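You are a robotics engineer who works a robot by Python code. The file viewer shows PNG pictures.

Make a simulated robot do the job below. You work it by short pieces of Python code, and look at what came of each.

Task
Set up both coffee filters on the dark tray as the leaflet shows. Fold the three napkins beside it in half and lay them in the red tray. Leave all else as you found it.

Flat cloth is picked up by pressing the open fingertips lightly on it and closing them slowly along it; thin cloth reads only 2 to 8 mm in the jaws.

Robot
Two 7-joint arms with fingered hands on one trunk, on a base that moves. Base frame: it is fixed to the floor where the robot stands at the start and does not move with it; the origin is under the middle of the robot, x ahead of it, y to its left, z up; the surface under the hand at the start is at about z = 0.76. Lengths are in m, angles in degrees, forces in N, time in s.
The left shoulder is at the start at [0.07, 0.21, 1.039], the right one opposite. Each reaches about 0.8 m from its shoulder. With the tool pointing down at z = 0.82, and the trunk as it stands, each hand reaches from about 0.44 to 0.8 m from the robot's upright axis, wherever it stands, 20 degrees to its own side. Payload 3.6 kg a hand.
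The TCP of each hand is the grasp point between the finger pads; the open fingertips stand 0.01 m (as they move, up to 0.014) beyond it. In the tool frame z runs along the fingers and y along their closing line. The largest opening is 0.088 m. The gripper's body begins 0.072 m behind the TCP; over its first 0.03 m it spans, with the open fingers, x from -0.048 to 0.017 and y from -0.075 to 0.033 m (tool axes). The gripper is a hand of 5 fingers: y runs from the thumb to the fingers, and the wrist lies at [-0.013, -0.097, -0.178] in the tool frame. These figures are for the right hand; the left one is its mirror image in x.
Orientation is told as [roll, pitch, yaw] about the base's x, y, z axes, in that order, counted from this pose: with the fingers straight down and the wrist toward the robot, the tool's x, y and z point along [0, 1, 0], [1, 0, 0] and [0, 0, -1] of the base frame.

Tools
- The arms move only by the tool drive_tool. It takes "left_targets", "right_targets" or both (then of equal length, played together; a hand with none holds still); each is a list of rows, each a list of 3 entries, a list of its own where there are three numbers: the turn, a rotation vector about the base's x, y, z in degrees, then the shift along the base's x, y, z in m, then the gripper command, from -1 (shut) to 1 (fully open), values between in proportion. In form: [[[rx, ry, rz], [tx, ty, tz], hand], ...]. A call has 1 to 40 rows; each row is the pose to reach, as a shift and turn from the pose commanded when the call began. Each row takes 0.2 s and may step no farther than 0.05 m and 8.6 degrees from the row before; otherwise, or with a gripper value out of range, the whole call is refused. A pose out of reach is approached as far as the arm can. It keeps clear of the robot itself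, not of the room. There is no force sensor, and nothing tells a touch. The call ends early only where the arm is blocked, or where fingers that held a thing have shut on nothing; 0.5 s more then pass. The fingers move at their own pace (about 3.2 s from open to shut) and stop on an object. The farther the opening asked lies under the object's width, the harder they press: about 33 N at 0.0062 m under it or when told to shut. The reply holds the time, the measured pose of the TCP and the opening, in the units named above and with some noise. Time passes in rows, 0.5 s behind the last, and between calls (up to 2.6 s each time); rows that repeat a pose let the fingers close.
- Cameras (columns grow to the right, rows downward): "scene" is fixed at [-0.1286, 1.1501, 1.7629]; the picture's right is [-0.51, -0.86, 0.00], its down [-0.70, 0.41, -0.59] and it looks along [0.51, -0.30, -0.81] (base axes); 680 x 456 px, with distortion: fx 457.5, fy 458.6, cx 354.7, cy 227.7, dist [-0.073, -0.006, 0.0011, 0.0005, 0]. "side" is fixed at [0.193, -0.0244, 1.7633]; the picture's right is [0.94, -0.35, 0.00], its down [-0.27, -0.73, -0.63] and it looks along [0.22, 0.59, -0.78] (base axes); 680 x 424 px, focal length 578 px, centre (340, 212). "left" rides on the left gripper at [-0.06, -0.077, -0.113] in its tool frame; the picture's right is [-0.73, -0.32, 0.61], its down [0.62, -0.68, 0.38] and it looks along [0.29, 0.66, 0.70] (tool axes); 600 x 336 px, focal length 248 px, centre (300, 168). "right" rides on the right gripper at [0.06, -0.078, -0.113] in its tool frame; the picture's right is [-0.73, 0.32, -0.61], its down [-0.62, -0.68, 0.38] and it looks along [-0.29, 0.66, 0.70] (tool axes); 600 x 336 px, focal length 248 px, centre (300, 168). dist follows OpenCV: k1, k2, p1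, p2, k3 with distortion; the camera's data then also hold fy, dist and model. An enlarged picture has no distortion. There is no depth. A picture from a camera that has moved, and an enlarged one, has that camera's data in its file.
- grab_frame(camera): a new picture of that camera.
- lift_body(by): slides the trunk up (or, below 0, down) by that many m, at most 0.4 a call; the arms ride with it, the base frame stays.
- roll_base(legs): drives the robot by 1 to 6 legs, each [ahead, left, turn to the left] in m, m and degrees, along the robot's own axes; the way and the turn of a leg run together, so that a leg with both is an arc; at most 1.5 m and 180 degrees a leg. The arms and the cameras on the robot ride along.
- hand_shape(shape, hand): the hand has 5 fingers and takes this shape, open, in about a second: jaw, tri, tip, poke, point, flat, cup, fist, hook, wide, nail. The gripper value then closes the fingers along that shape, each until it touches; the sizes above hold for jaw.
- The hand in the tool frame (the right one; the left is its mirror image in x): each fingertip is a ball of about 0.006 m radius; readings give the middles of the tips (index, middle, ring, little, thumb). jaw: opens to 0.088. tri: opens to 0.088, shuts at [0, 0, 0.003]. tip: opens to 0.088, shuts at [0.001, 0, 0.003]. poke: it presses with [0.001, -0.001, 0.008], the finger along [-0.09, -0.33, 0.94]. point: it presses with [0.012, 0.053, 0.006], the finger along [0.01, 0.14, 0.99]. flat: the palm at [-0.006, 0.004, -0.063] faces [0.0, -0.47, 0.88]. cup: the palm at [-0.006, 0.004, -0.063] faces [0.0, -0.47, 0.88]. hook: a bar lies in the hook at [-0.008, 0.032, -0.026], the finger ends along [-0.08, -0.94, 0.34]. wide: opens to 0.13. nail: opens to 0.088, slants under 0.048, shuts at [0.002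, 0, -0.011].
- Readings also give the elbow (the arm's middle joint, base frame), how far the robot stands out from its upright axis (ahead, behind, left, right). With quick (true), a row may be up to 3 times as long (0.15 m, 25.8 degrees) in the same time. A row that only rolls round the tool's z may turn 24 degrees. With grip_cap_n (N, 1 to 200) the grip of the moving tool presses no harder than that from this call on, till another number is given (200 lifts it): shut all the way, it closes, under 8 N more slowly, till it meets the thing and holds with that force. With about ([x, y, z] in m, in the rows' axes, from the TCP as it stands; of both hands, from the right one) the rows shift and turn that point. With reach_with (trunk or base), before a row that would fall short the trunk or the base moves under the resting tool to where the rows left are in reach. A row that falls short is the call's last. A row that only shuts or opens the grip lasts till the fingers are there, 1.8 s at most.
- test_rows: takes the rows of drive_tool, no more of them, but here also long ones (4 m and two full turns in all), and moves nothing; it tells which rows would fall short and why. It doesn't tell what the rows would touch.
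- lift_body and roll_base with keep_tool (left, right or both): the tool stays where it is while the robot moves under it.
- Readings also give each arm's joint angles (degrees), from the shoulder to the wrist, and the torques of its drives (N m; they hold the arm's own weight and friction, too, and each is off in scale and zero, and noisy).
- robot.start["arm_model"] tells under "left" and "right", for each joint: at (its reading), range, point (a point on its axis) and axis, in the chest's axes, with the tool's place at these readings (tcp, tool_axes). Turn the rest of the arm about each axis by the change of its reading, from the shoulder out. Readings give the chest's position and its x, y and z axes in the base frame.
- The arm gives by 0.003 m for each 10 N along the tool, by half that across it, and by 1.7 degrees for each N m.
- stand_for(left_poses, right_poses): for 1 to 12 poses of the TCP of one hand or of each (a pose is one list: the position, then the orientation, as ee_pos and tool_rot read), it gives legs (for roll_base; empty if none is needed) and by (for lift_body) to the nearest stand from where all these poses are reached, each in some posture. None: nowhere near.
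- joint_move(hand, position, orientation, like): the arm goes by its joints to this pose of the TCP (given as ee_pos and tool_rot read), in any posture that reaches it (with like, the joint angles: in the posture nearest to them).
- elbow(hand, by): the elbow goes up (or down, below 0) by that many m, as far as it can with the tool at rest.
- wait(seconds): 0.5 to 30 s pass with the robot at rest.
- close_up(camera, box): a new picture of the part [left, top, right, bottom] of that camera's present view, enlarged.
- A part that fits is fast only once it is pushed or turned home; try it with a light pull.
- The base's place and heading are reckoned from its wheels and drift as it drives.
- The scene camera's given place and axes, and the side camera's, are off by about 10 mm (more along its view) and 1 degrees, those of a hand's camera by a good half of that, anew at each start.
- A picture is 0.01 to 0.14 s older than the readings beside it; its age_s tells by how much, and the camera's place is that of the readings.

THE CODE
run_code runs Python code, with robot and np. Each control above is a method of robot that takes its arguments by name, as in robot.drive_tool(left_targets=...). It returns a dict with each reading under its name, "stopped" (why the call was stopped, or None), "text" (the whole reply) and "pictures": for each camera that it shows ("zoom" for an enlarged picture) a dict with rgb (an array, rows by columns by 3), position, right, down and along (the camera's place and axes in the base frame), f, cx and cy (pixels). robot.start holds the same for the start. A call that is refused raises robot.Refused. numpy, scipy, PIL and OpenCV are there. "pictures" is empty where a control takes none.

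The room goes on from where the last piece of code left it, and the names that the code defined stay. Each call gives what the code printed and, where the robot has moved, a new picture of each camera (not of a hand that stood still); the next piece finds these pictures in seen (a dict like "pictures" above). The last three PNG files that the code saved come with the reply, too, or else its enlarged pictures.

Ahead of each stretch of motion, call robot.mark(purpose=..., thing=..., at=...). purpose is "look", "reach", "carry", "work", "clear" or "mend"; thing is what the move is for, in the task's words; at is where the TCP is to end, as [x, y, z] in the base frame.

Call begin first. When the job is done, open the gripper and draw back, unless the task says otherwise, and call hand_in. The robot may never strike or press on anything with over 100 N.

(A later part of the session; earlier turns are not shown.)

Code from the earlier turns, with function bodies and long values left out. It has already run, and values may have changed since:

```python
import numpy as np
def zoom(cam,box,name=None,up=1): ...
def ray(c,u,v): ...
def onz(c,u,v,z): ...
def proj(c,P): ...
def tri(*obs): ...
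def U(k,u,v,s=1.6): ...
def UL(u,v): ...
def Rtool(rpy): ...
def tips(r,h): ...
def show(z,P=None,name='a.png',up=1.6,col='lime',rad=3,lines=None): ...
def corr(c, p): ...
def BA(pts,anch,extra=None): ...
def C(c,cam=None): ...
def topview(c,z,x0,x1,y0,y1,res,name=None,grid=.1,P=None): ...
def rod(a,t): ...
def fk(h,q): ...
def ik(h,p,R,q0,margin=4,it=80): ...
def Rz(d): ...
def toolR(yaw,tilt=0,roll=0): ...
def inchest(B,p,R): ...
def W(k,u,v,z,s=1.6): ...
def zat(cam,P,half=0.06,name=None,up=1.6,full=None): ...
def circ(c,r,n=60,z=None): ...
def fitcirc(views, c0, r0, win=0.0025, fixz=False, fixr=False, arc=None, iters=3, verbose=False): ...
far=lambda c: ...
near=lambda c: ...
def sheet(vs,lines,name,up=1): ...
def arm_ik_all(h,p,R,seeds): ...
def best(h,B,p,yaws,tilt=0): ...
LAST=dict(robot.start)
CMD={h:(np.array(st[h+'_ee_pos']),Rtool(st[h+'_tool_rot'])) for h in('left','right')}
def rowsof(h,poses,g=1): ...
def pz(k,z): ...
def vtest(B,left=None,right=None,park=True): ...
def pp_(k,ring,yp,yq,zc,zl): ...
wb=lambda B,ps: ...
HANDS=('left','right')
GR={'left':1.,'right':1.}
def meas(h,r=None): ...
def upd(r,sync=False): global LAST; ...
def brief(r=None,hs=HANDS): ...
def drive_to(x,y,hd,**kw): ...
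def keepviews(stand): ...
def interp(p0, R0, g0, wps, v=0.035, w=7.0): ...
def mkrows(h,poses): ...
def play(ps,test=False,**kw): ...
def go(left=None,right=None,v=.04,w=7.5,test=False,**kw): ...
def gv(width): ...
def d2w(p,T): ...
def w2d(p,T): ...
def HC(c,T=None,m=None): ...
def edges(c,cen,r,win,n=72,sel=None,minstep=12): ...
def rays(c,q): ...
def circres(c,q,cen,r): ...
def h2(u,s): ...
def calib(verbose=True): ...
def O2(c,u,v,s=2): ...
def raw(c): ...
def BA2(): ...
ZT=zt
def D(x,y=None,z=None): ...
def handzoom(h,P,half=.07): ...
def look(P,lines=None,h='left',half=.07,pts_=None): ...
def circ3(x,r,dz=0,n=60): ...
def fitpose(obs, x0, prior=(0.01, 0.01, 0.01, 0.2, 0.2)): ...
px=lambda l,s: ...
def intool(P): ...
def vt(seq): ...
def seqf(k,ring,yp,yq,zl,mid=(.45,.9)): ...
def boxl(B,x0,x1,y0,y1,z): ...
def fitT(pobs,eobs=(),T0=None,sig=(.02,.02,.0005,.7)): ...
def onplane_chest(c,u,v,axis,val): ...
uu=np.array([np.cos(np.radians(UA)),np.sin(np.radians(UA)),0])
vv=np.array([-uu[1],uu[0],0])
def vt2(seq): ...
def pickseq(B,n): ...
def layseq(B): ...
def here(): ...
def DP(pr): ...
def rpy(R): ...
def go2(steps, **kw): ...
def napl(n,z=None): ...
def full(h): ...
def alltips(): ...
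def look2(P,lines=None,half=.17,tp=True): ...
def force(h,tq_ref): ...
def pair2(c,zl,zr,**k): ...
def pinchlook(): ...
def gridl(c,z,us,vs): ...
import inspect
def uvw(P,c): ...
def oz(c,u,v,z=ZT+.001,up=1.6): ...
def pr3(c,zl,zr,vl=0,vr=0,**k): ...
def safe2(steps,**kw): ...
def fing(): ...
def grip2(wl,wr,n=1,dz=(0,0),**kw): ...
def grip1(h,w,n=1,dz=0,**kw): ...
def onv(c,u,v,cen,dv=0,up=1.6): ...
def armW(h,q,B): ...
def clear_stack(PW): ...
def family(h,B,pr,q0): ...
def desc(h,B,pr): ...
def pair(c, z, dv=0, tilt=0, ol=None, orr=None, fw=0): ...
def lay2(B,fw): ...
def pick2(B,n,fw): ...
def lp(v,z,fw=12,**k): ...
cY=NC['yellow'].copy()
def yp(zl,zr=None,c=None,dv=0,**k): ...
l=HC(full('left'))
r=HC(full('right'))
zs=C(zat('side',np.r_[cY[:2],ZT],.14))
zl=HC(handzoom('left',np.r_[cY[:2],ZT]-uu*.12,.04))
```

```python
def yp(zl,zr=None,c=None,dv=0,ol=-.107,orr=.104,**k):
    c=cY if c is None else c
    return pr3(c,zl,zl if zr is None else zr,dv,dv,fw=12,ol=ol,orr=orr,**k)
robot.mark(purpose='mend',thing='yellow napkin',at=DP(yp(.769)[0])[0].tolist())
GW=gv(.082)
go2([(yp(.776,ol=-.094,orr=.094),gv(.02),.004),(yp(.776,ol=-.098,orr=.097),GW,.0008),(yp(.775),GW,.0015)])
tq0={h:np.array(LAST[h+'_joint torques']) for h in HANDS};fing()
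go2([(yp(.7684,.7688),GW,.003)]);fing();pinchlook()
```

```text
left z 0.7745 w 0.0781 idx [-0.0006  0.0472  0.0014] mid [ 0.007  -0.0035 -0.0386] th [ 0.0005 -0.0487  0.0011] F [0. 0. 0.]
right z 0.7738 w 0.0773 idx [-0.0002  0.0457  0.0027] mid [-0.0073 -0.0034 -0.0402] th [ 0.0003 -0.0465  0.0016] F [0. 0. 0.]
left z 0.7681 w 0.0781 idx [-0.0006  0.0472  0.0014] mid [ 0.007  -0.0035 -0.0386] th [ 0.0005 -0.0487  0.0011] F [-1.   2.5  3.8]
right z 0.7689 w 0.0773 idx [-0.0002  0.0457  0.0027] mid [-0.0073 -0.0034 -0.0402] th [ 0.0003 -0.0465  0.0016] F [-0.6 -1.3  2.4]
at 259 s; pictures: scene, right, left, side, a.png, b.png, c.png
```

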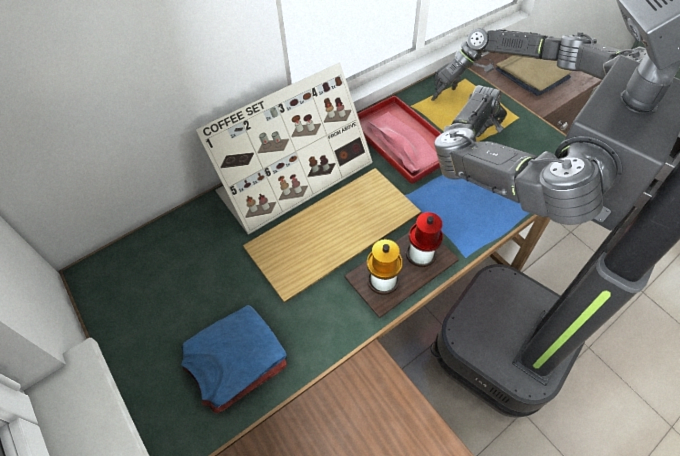

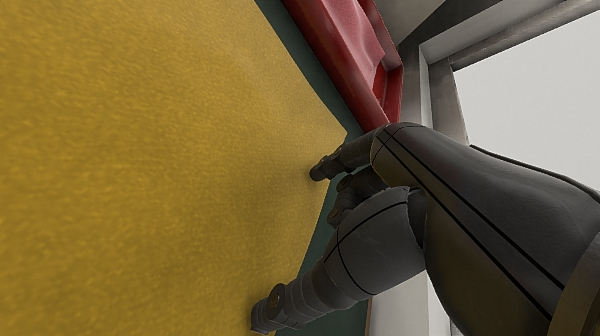

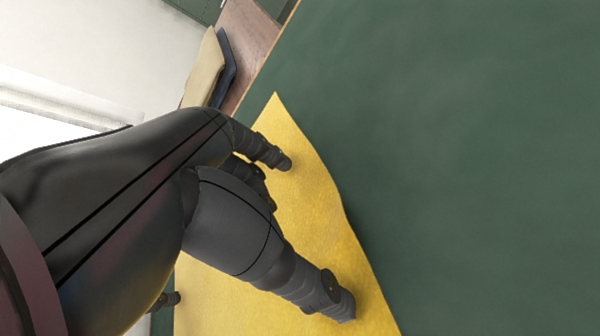

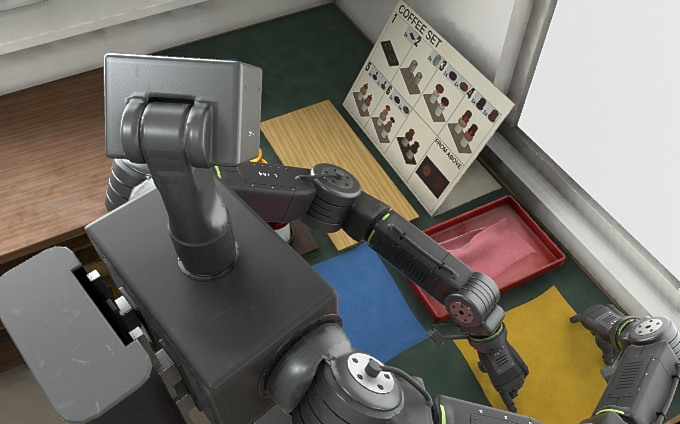

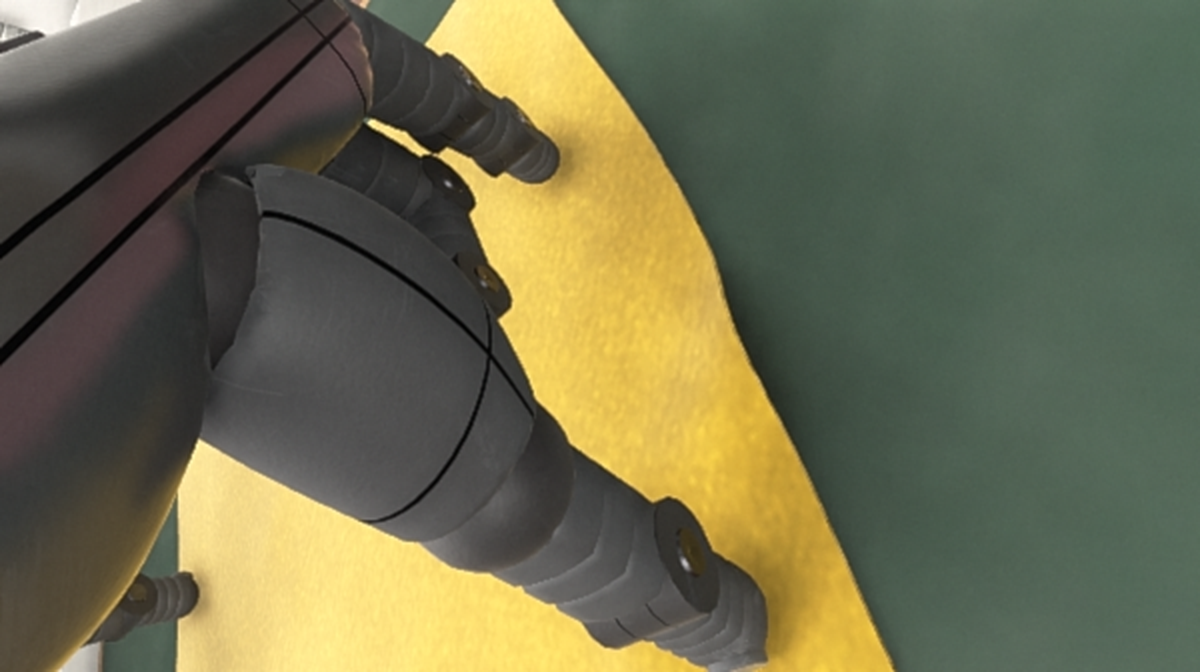

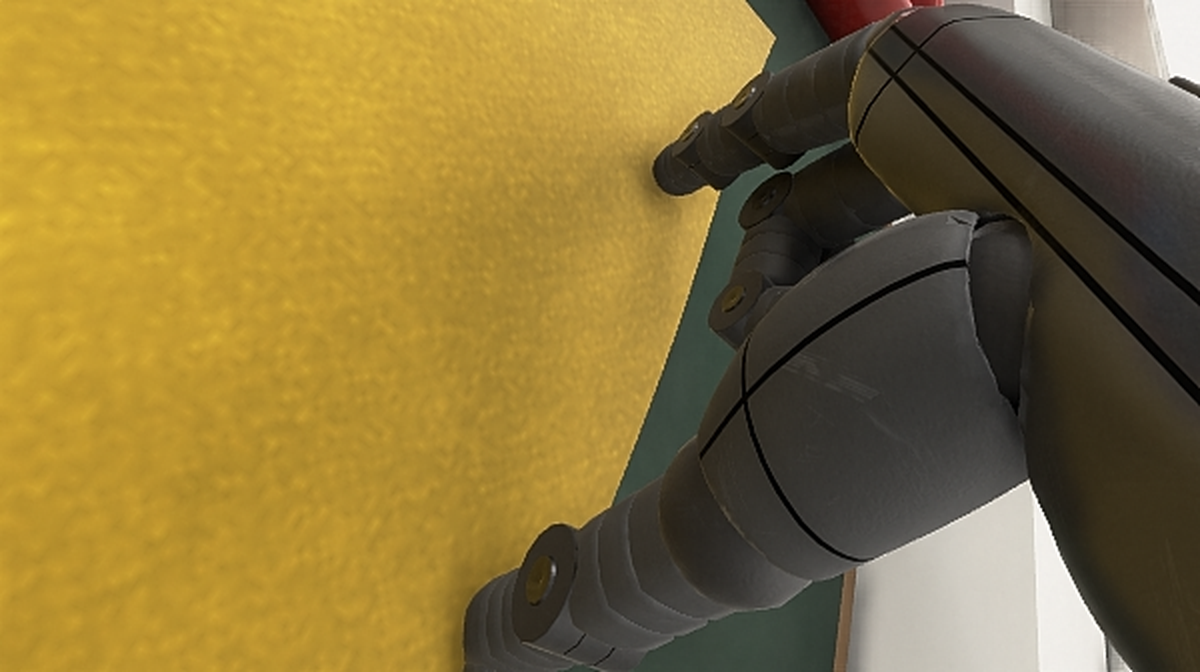

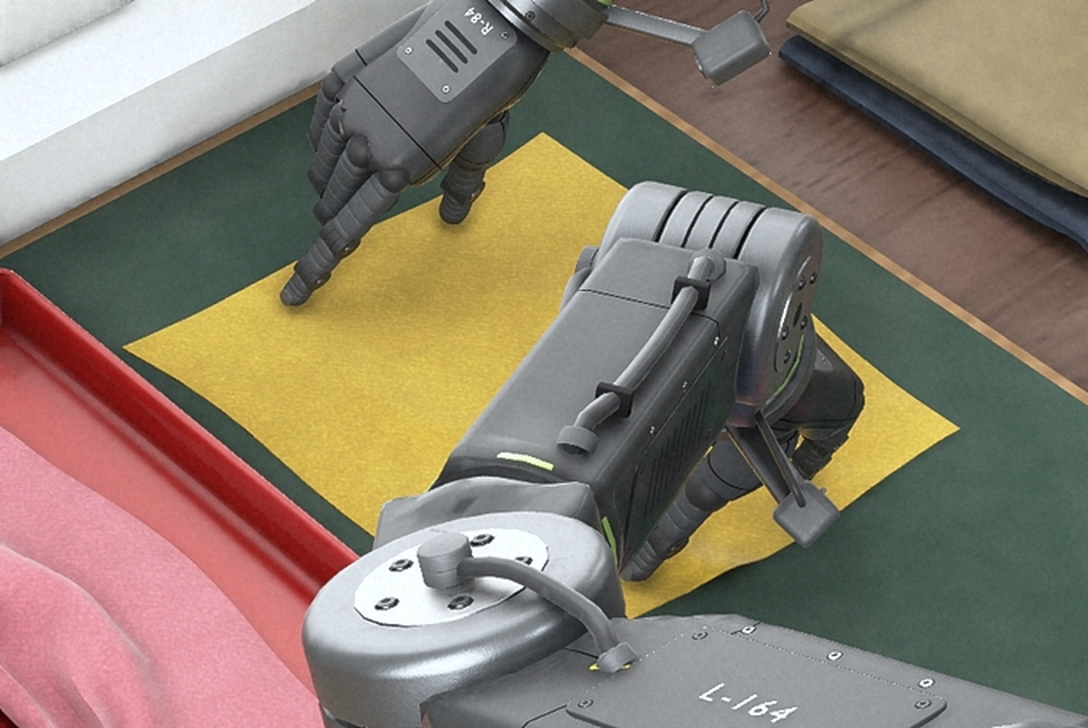

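```python
def ramp2(w0,w1,n,dz=(0,0)):
    ws=np.linspace(w0,w1,n+1)[1:];d=dict(zip(HANDS,dz))
    r=robot.drive_tool(**{h+'_targets':[[[0,0,0],[0,0,d[h]],float(gv(w))] for w in ws] for h in HANDS});upd(r)
    for h in HANDS:
        GR[h]=float(gv(w1));CMD[h]=meas(h) if r['stopped'] else (CMD[h][0]+np.array([0,0,d[h]]),CMD[h][1])
    print('t',r['t'],'stopped',r['stopped']);fing()
robot.mark(purpose='work',thing='yellow napkin',at=meas('left')[0].tolist())
ramp2(.082,.046,10);pinchlook()
```

```text
t 262.8 stopped stopped in row 5 (left hand): the held thing left the tool; the commanded pose is now the measured one
left z 0.7693 w 0.0714 idx [0.0003 0.0441 0.0014] mid [ 0.0069 -0.0031 -0.0399] th [-0.0014 -0.0549 -0.0012] F [ 0.4 -0.5 -0.5]
right z 0.7697 w 0.0126 idx [0.0009 0.0064 0.0017] mid [-0.0072 -0.0027 -0.0476] th [ 0.0005 -0.0084  0.0012] F [ 0.7 -0.3  2. ]
at 263 s; pictures: scene, right, left, side, a.png, b.png, c.png
```

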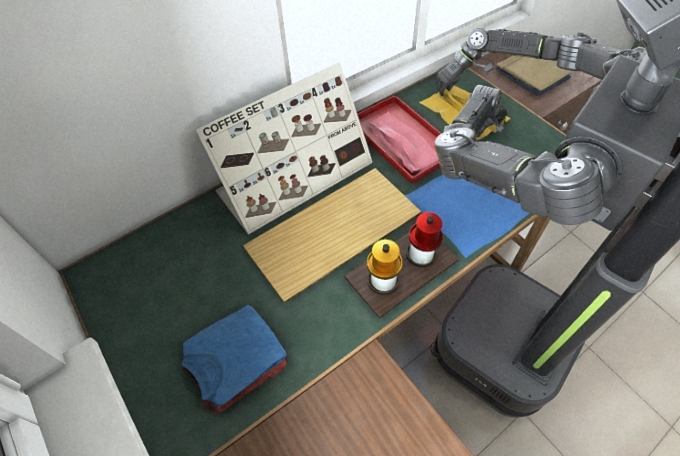

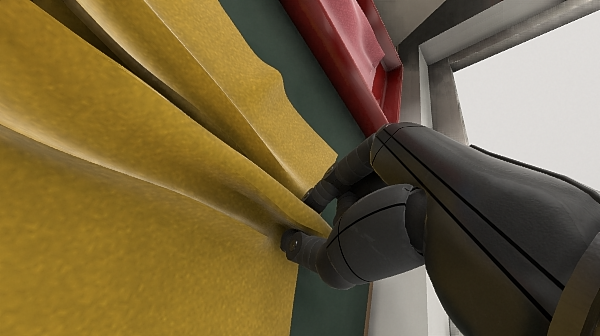

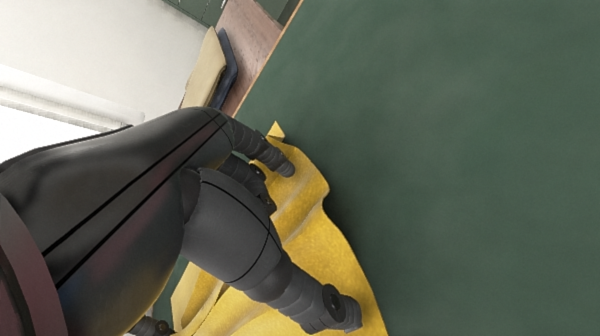

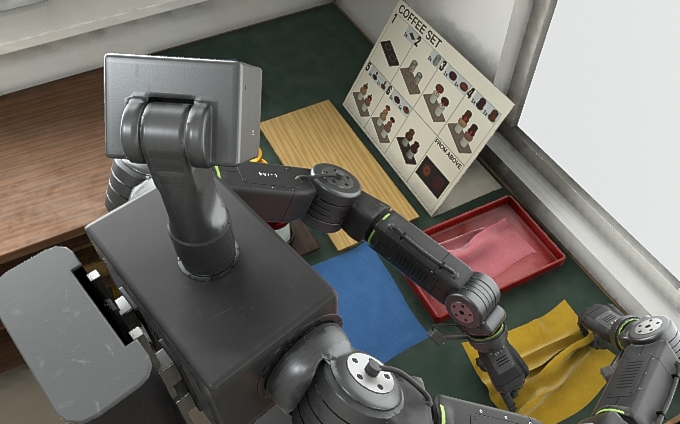

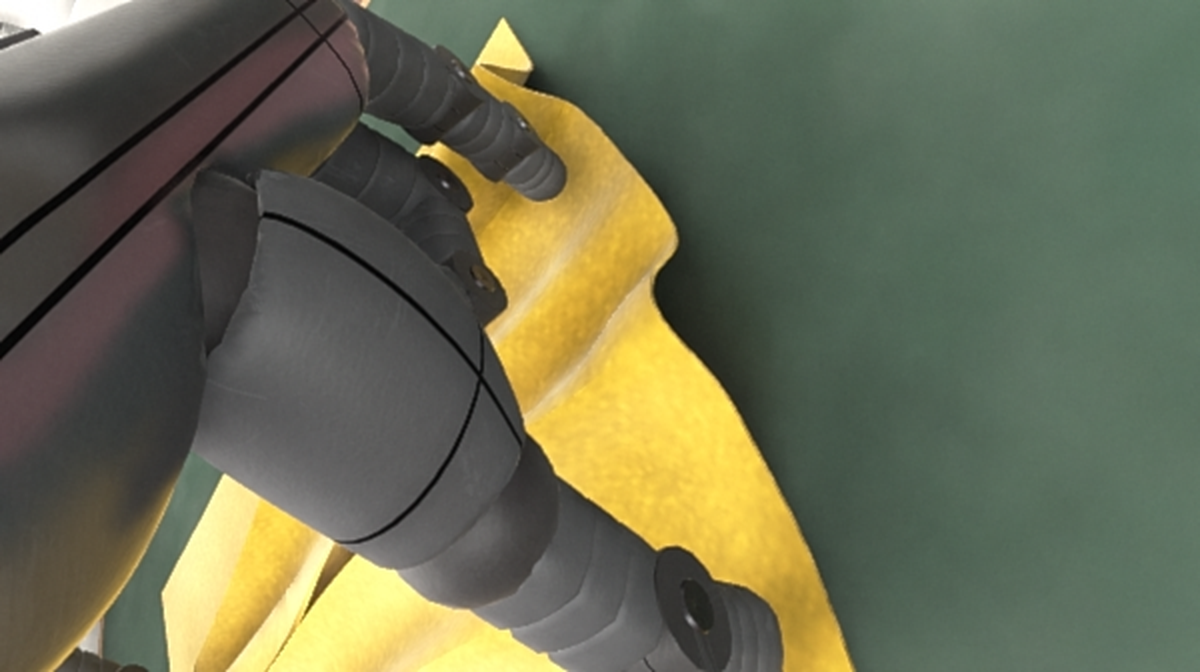

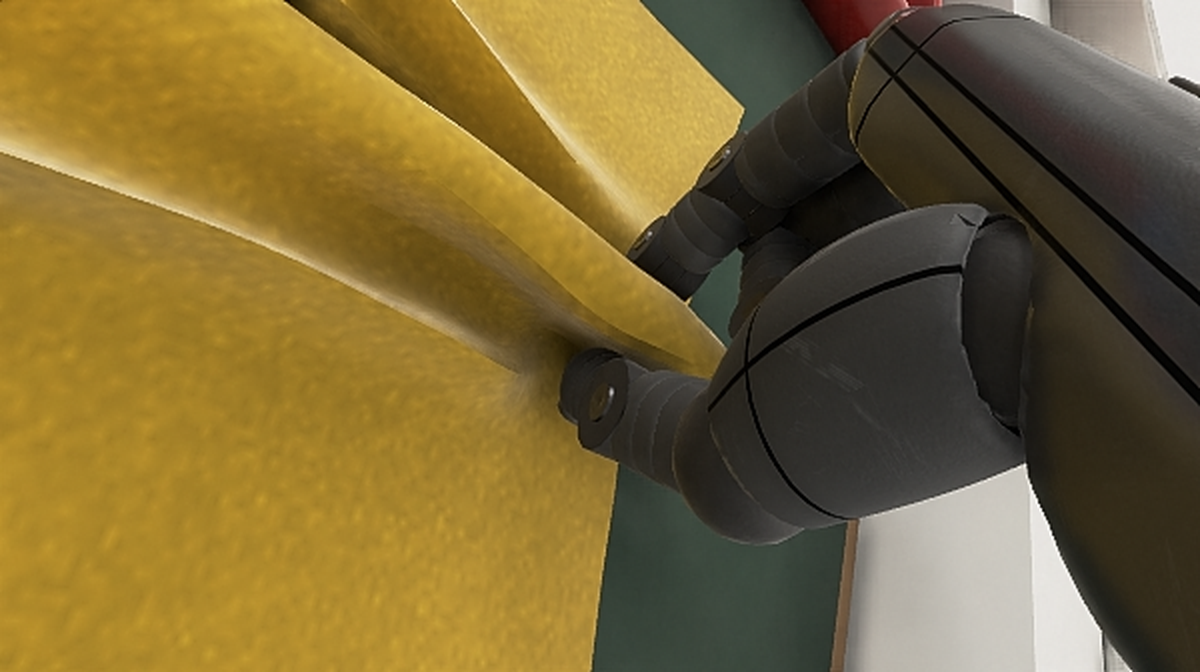

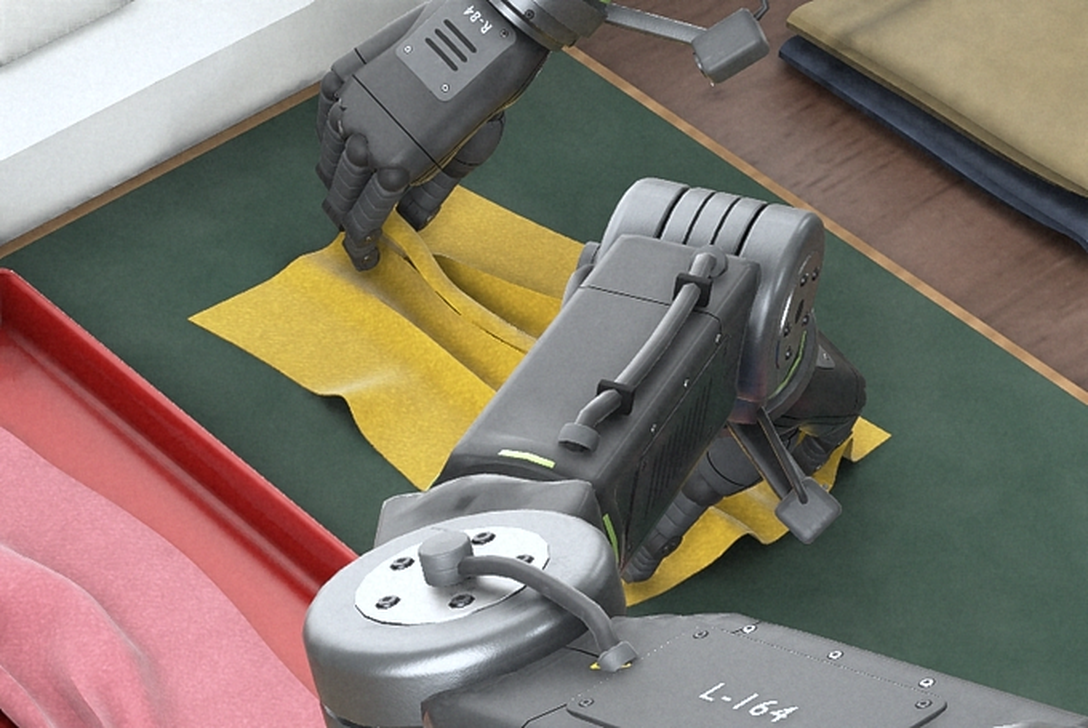

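```python
print(LAST['text'])
r0=robot.grab_frame(camera='side');print(r0['text'],r0.keys())
_=look2(np.r_[cY[:2],ZT+.01],half=.14,tp=False)
```

```text
t: 262.8
left_ee_pos: [0.6006, 0.2693, 0.7693]
left_tool_rot: [12.0, 0.1, -83.0]
left_gripper_width: 0.0714
left_shape: tip
left_fingertips: [[0.0003, 0.0441, 0.0014], [0.0069, -0.0031, -0.0399], [0.0212, -0.0062, -0.0471], [0.0306, -0.0074, -0.0521], [-0.0014, -0.0549, -0.0012]]
left_joint angles: [60.7, -12.0, -93.8, 67.0, 69.6, -43.4, -31.0]
left_joint torques: [13.01, -3.3, 5.08, 3.07, 0.03, 0.6, 0.0]
left_elbow: [0.394, 0.596, 1.003]
right_ee_pos: [0.8098, 0.2952, 0.7697]
right_tool_rot: [-12.0, 0.0, 96.9]
right_gripper_width: 0.0126
right_shape: tip
right_fingertips: [[0.0009, 0.0064, 0.0017], [-0.0072, -0.0027, -0.0476], [-0.021, -0.0052, -0.0532], [-0.0298, -0.006, -0.0585], [0.0005, -0.0084, 0.0012]]
right_joint angles: [52.1, 47.1, -60.3, 59.6, 103.7, -56.4, -84.7]
right_joint torques: [12.63, 2.71, 5.72, -0.08, 0.1, 0.11, 0.01]
right_elbow: [0.538, 0.076, 1.021]
left joints allow a turn about the tool's z of: [20.0, -60.0]
right joints allow a turn about the tool's z of: [30.0, -30.0]
trunk travel left (down, up): [-0.685, 0.255]
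robot x, y, heading: [0.141, 0.3654, 22.6]
stands out: [0.63, 0.27, 0.27, 0.49]
chest position: [0.1423, 0.3619, 1.1486]
chest axes: [[0.9236, 0.3832, -0.0025], [-0.3832, 0.9236, 0.0016], [0.0029, -0.0005, 1.0]]
stopped in row 5 (left hand): the held thing left the tool; the commanded pose is now the measured one
taken dict_keys(['stopped', 'text', 'taken', 'pictures'])
at 263 s; pictures: a.png, b.png, c.png
```

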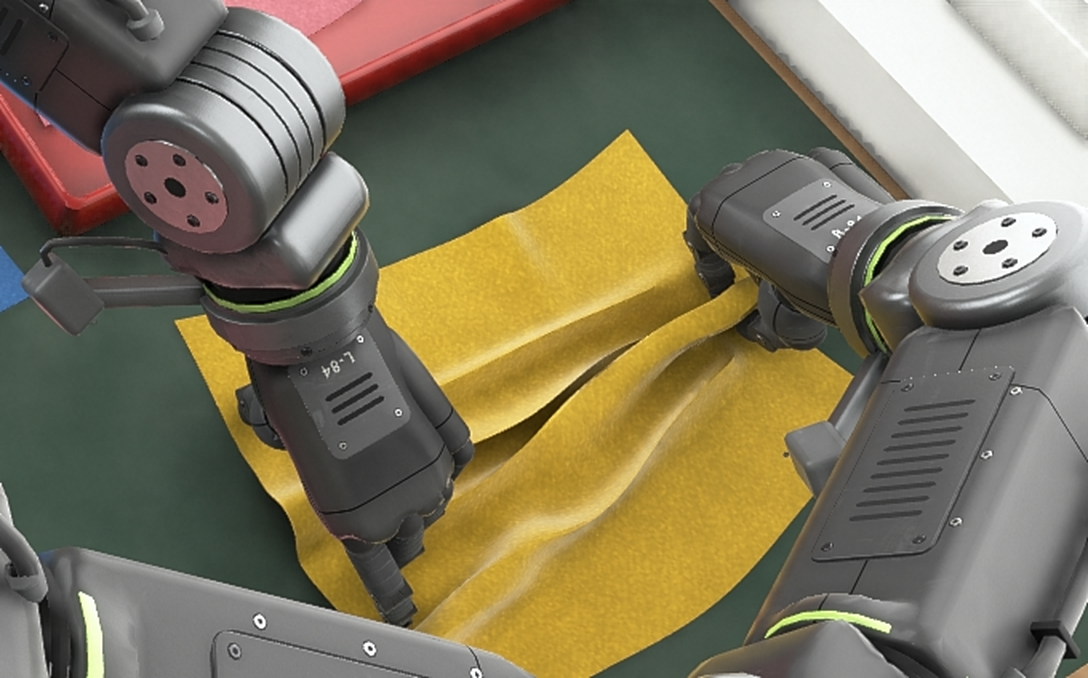

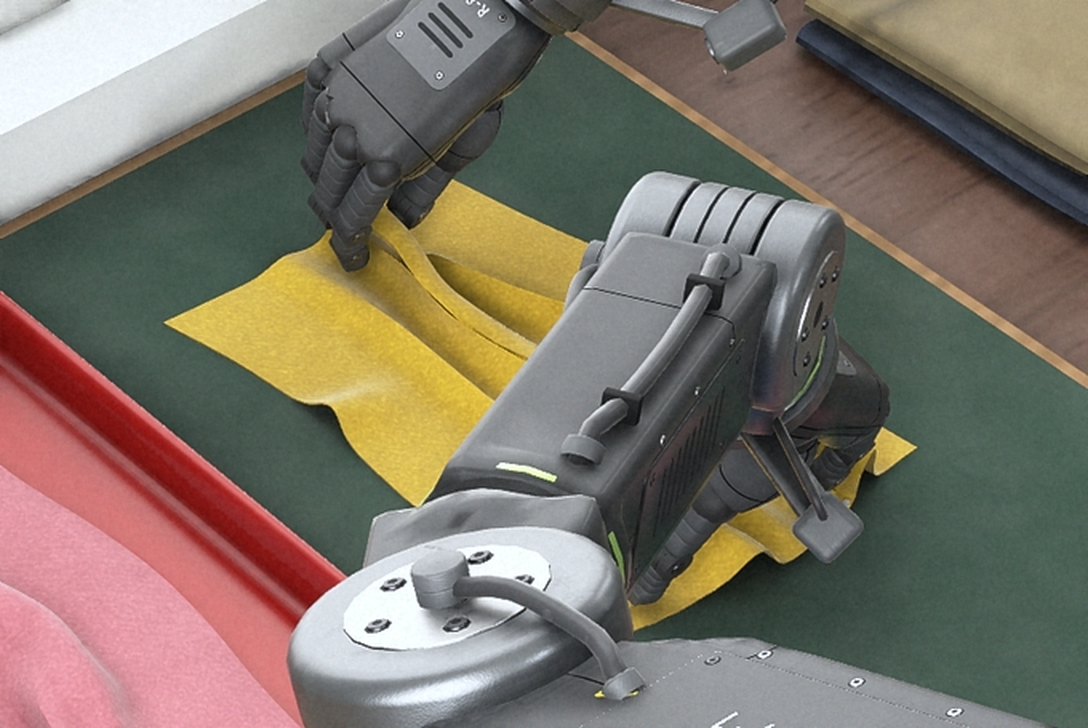

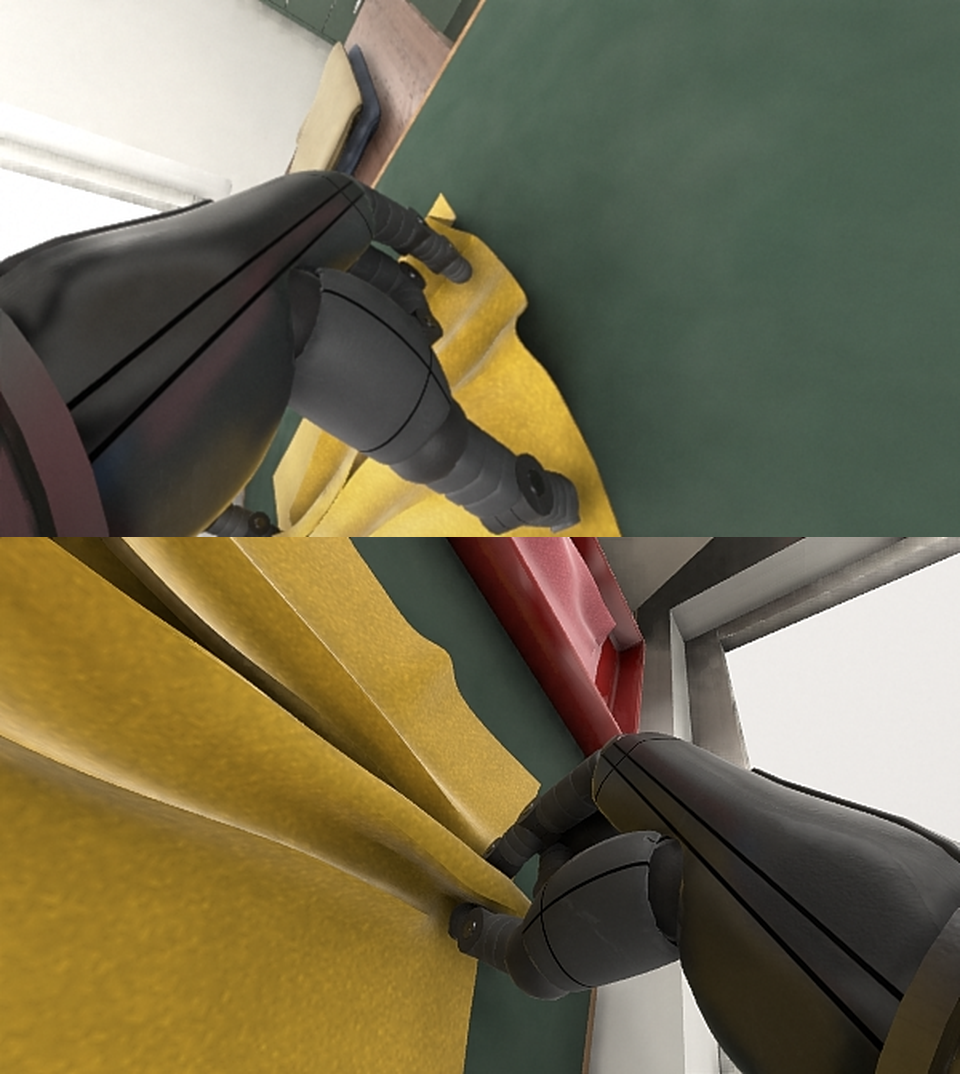

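```python
va,vb,vl,vr=_
for nm,c,(u,v) in [('NL side',va,(175,321)),('FL side',va,(627,130)),('FL scene',vb,(165,322)),('FR scene',vb,(453,181)),('NR scene',vb,(917,448)),('NR left',vl,(442,193))]: print(nm,uvw(oz(c,u,v),cY))
zl=HC(handzoom('left',np.r_[cY[:2],ZT]-uu*.12-vv*.02,.05));show(zl,None,'a.png',2)
zs=C(zat('scene',np.r_[cY[:2],ZT]-uu*.12-vv*.01,.06));show(zs,None,'b.png',1.6)
zd=C(zat('side',np.r_[cY[:2],ZT]-uu*.12+vv*.02,.06));show(zd,None,'c.png',1.6)
```

```text
NL side [[-0.1126  0.1024  0.7626]]
FL side [[0.1216 0.0908 0.7626]]
FL scene [[0.1221 0.0907 0.7626]]
FR scene [[ 0.1184 -0.0661  0.7626]]
NR scene [[-0.1117 -0.0994  0.7626]]
NR left [[-0.1116 -0.101   0.7626]]
at 263 s; pictures: a.png, b.png, c.png
```

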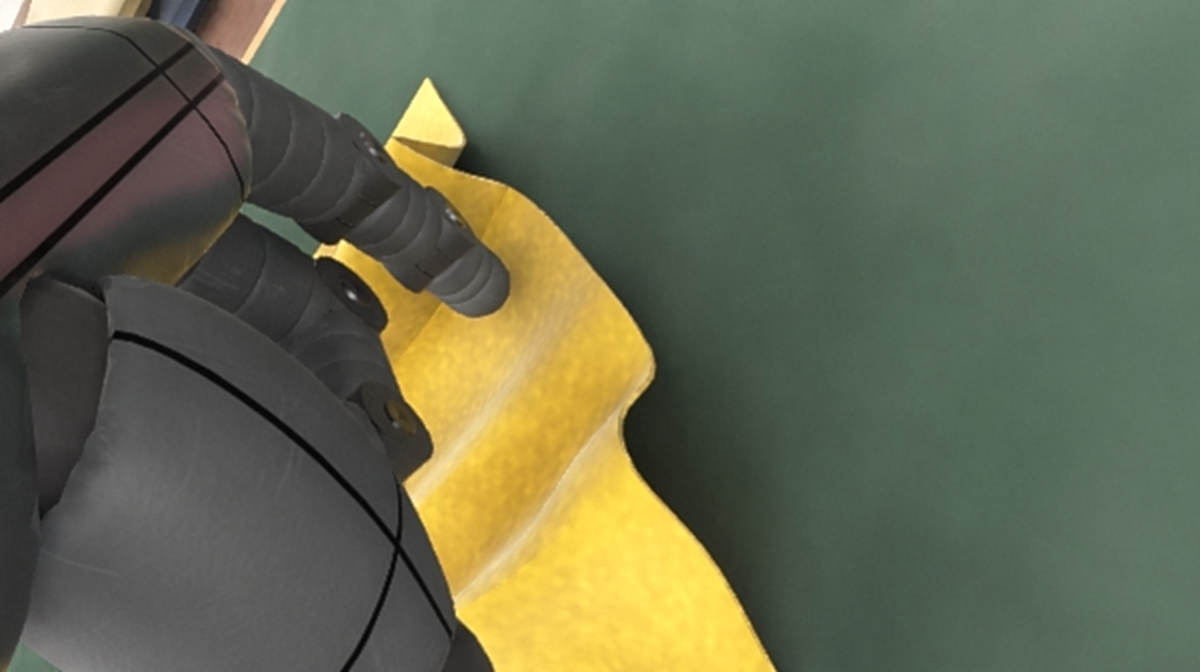

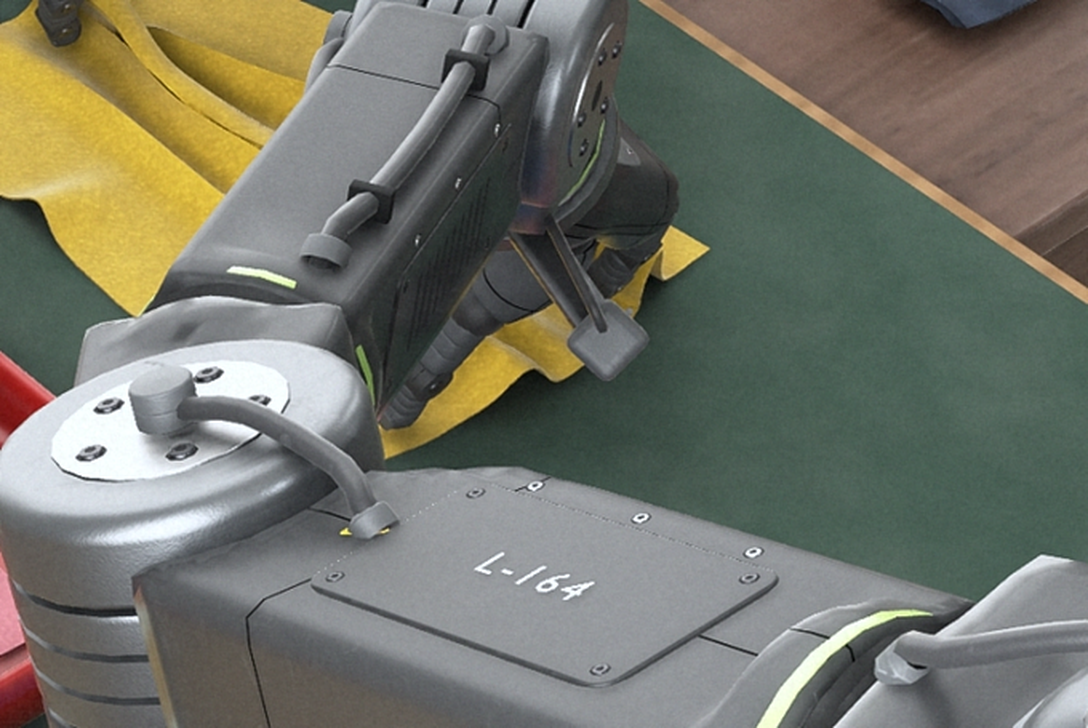

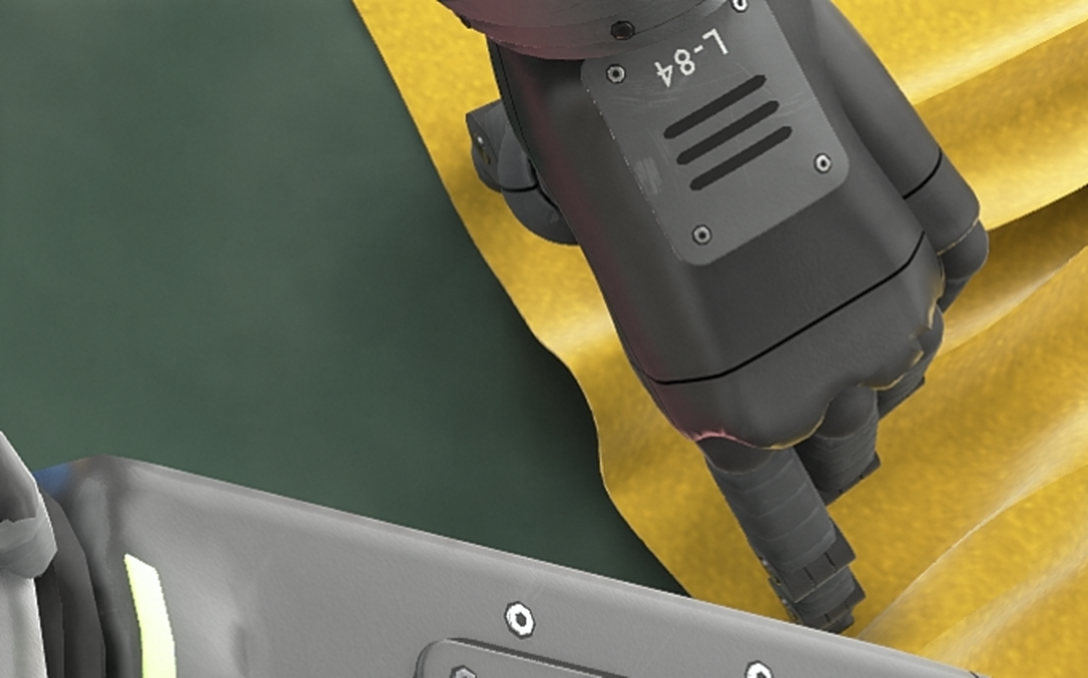

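```python
robot.mark(purpose='mend',thing='yellow napkin',at=(meas('left')[0]+[0,0,.003]).tolist())
grip2(.064,.003,n=3,dz=(.004,.004))
_=look2(np.r_[cY[:2],ZT+.01],half=.14,tp=False)
```

```text
t 264.2 stopped None
left z 0.7728 w 0.0651 idx [0.0004 0.0379 0.0031] mid [ 0.0069 -0.0031 -0.0399] th [-0.0001 -0.0396  0.0024] F [-0.2  1.4  1. ]
right z 0.7728 w 0.0036 idx [0.0007 0.0056 0.0038] mid [-0.0068 -0.0001 -0.0503] th [ 0.0002 -0.0074  0.0031] F [ 0.2 -0.7 -1.3]
at 265 s; pictures: scene, right, left, side, a.png, b.png, c.png
```

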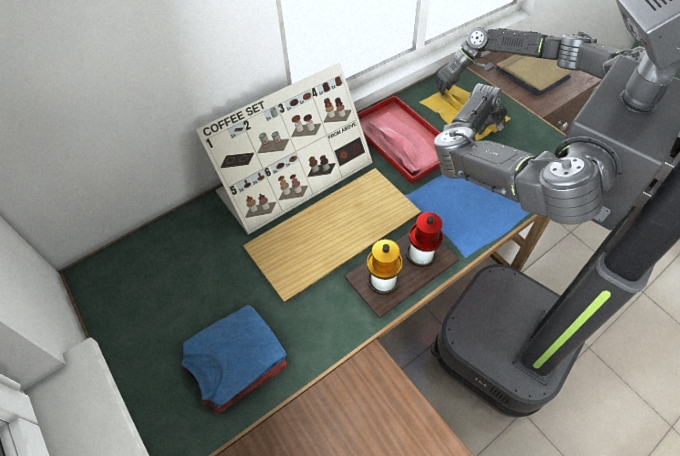

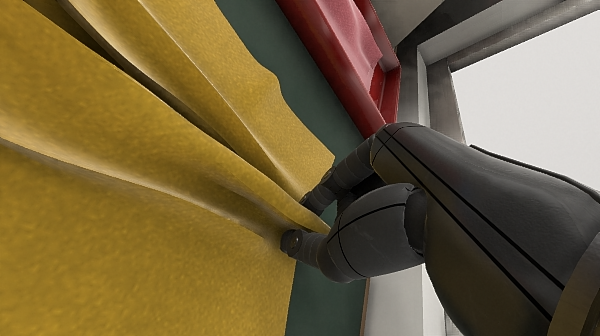

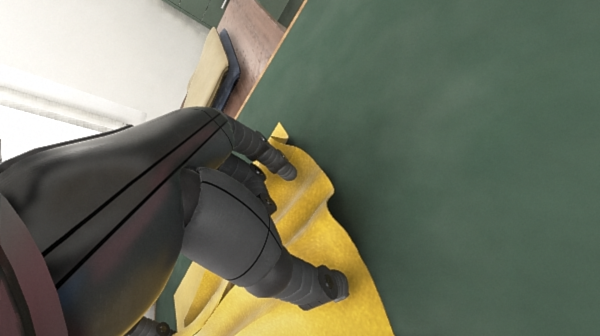

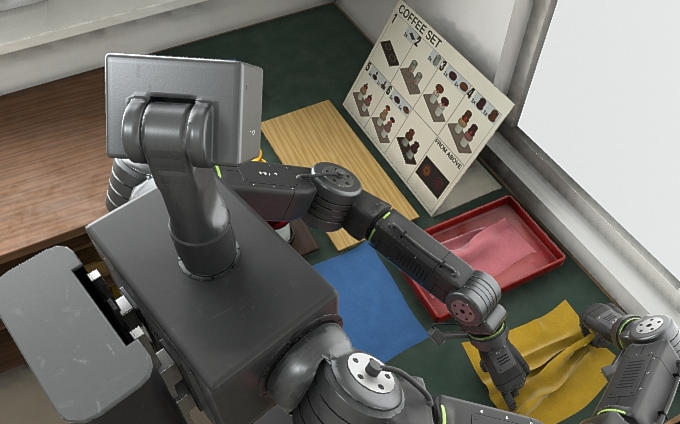

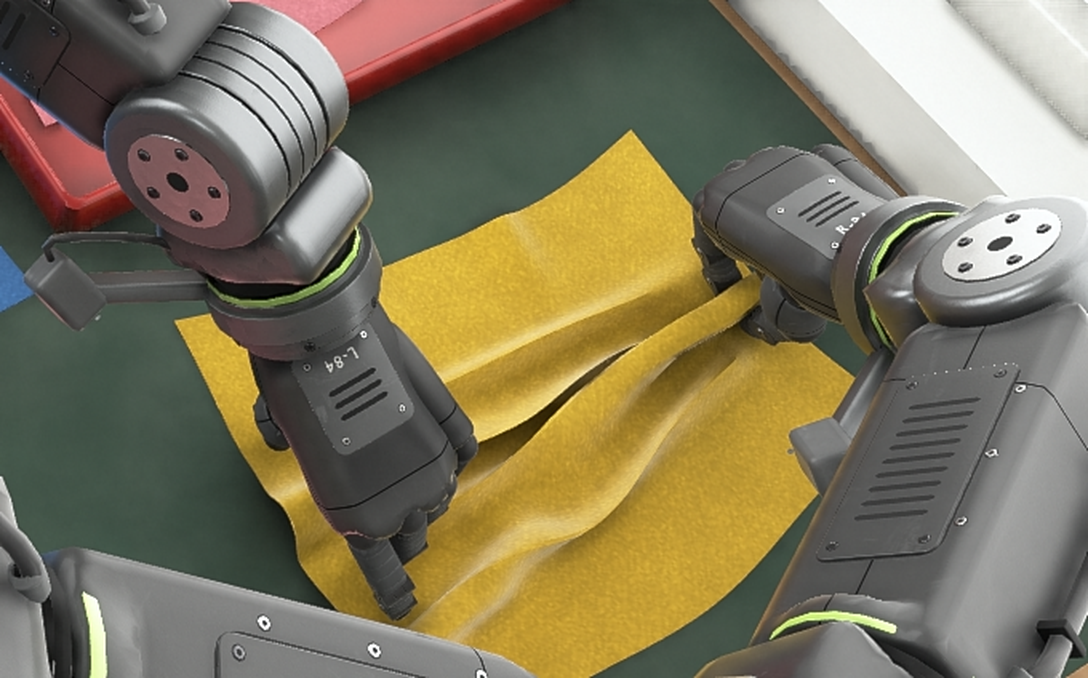

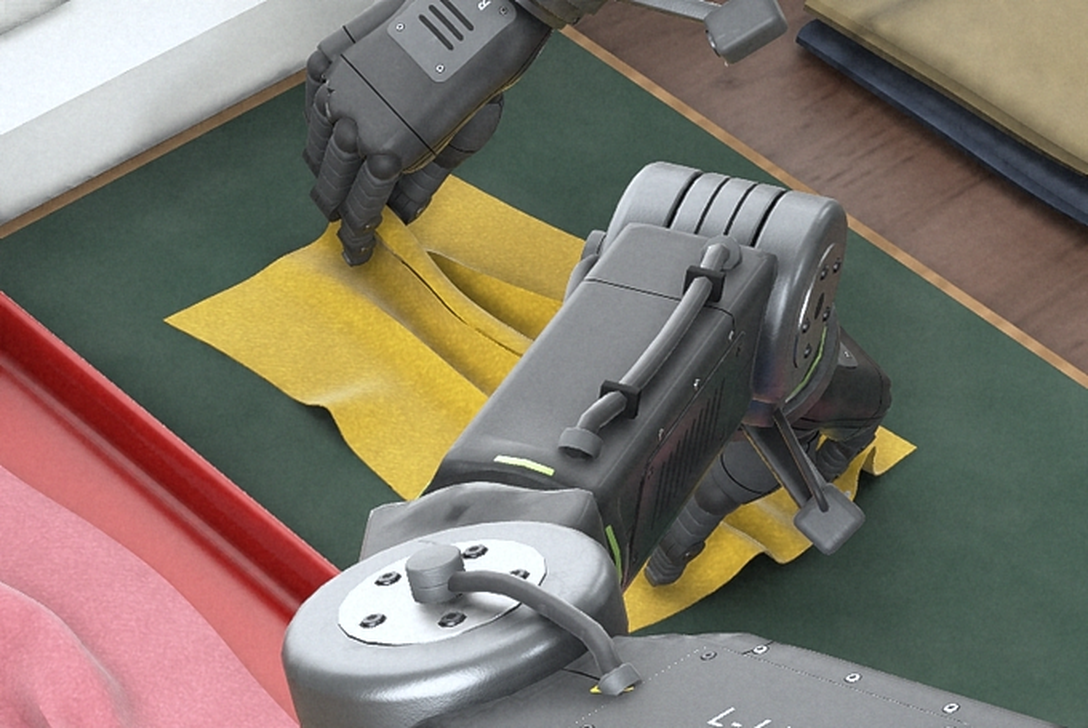

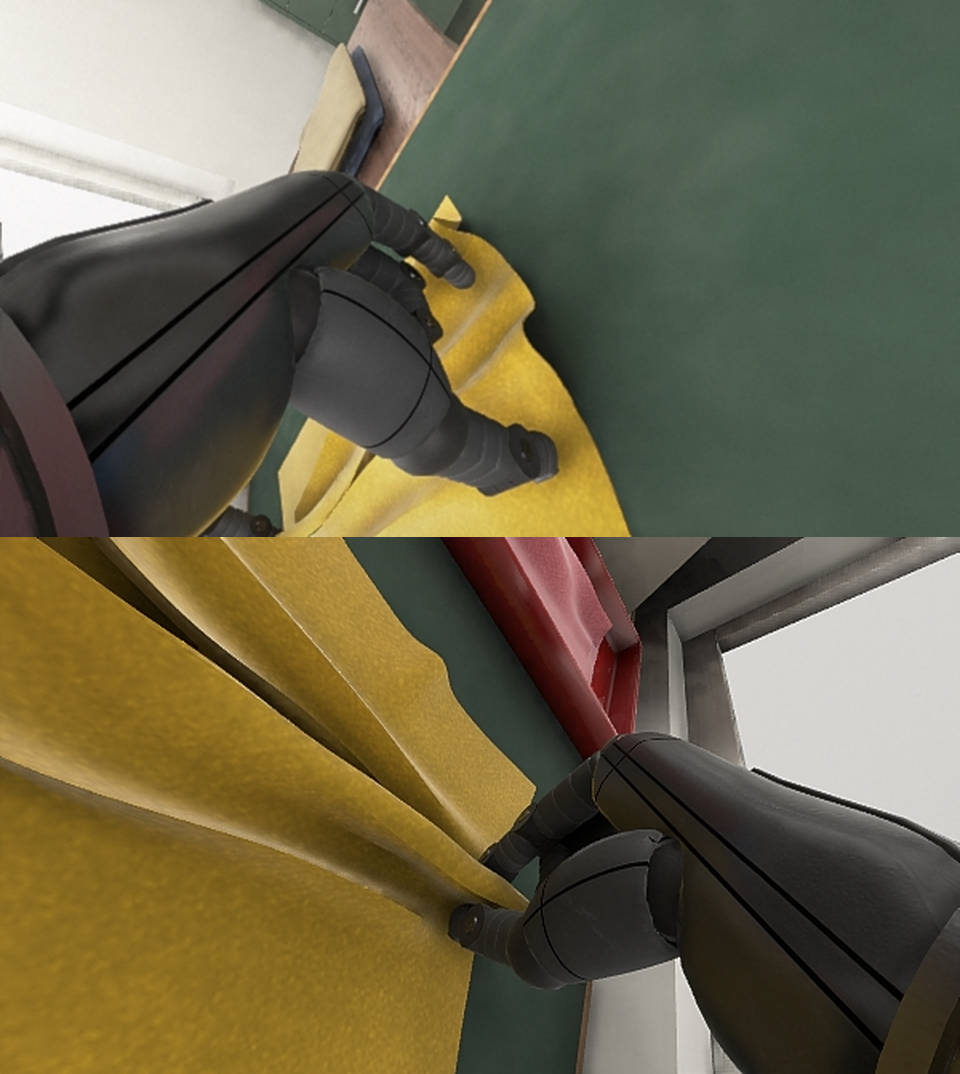

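```python
def epi(c1,p1,c2,zs_=(.755,.80)):
    return np.array([onz(c1,*p1,z) for z in np.linspace(*zs_,4)])
pts={'crest':((622,422),(533,370)),'valley':((655,370),(558,381)),'flank':((715,560),(480,412)),'NR':((428,79),(710,247)),'w1':((466,143),(665,280)),'w2':((388,138),(660,250))}
for k,(pl,ps) in pts.items():
    p,e=tri((zl,*px(pl,2)),(zs,*px(ps,1.6)));print(k,uvw(p,cY),np.round(e,4), 'side px',np.round((proj(zd,p)[0]+.5)*1.6-.5))
def onu(c,u,v,cen,du,up):
    o,d=ray(c,*px((u,v),up));p=np.r_[cen[:2],0]+uu*du;return o+d*np.dot(p-o,uu)/np.dot(d,uu)
# edge from left cam + side cam by epipolar crossing
edgeL=[(775,670),(745,610),(715,560),(670,510),(635,470),(622,430),(632,402),(655,370),(640,325),(600,270),(555,222),(505,185),(450,168),(388,138)]
show(zd,None,'a.png',1.6,lines=[epi(zl,px(p,2),zd) for p in edgeL])
show(zs,None,'b.png',1.6,lines=[epi(zl,px(p,2),zs) for p in edgeL])
```

```text
crest [[-0.1193 -0.0039  0.7654]] [0.0002 0.0002] side px [631. 448.]
valley [[-0.1294 -0.0041  0.768 ]] [0.0004 0.0004] side px [589. 468.]
flank [[-0.1164  0.015   0.755 ]] [0.0005 0.0005] side px [573. 374.]
NR [[-0.1115 -0.0993  0.7633]] [0. 0.] side px [988. 912.]
w1 [[-0.1158 -0.0711  0.7665]] [0.0001 0.0001] side px [873. 769.]
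w2 [[-0.1183 -0.0573  0.7888]] [0.0001 0.0001] side px [843. 661.]
at 265 s; pictures: a.png, b.png
```

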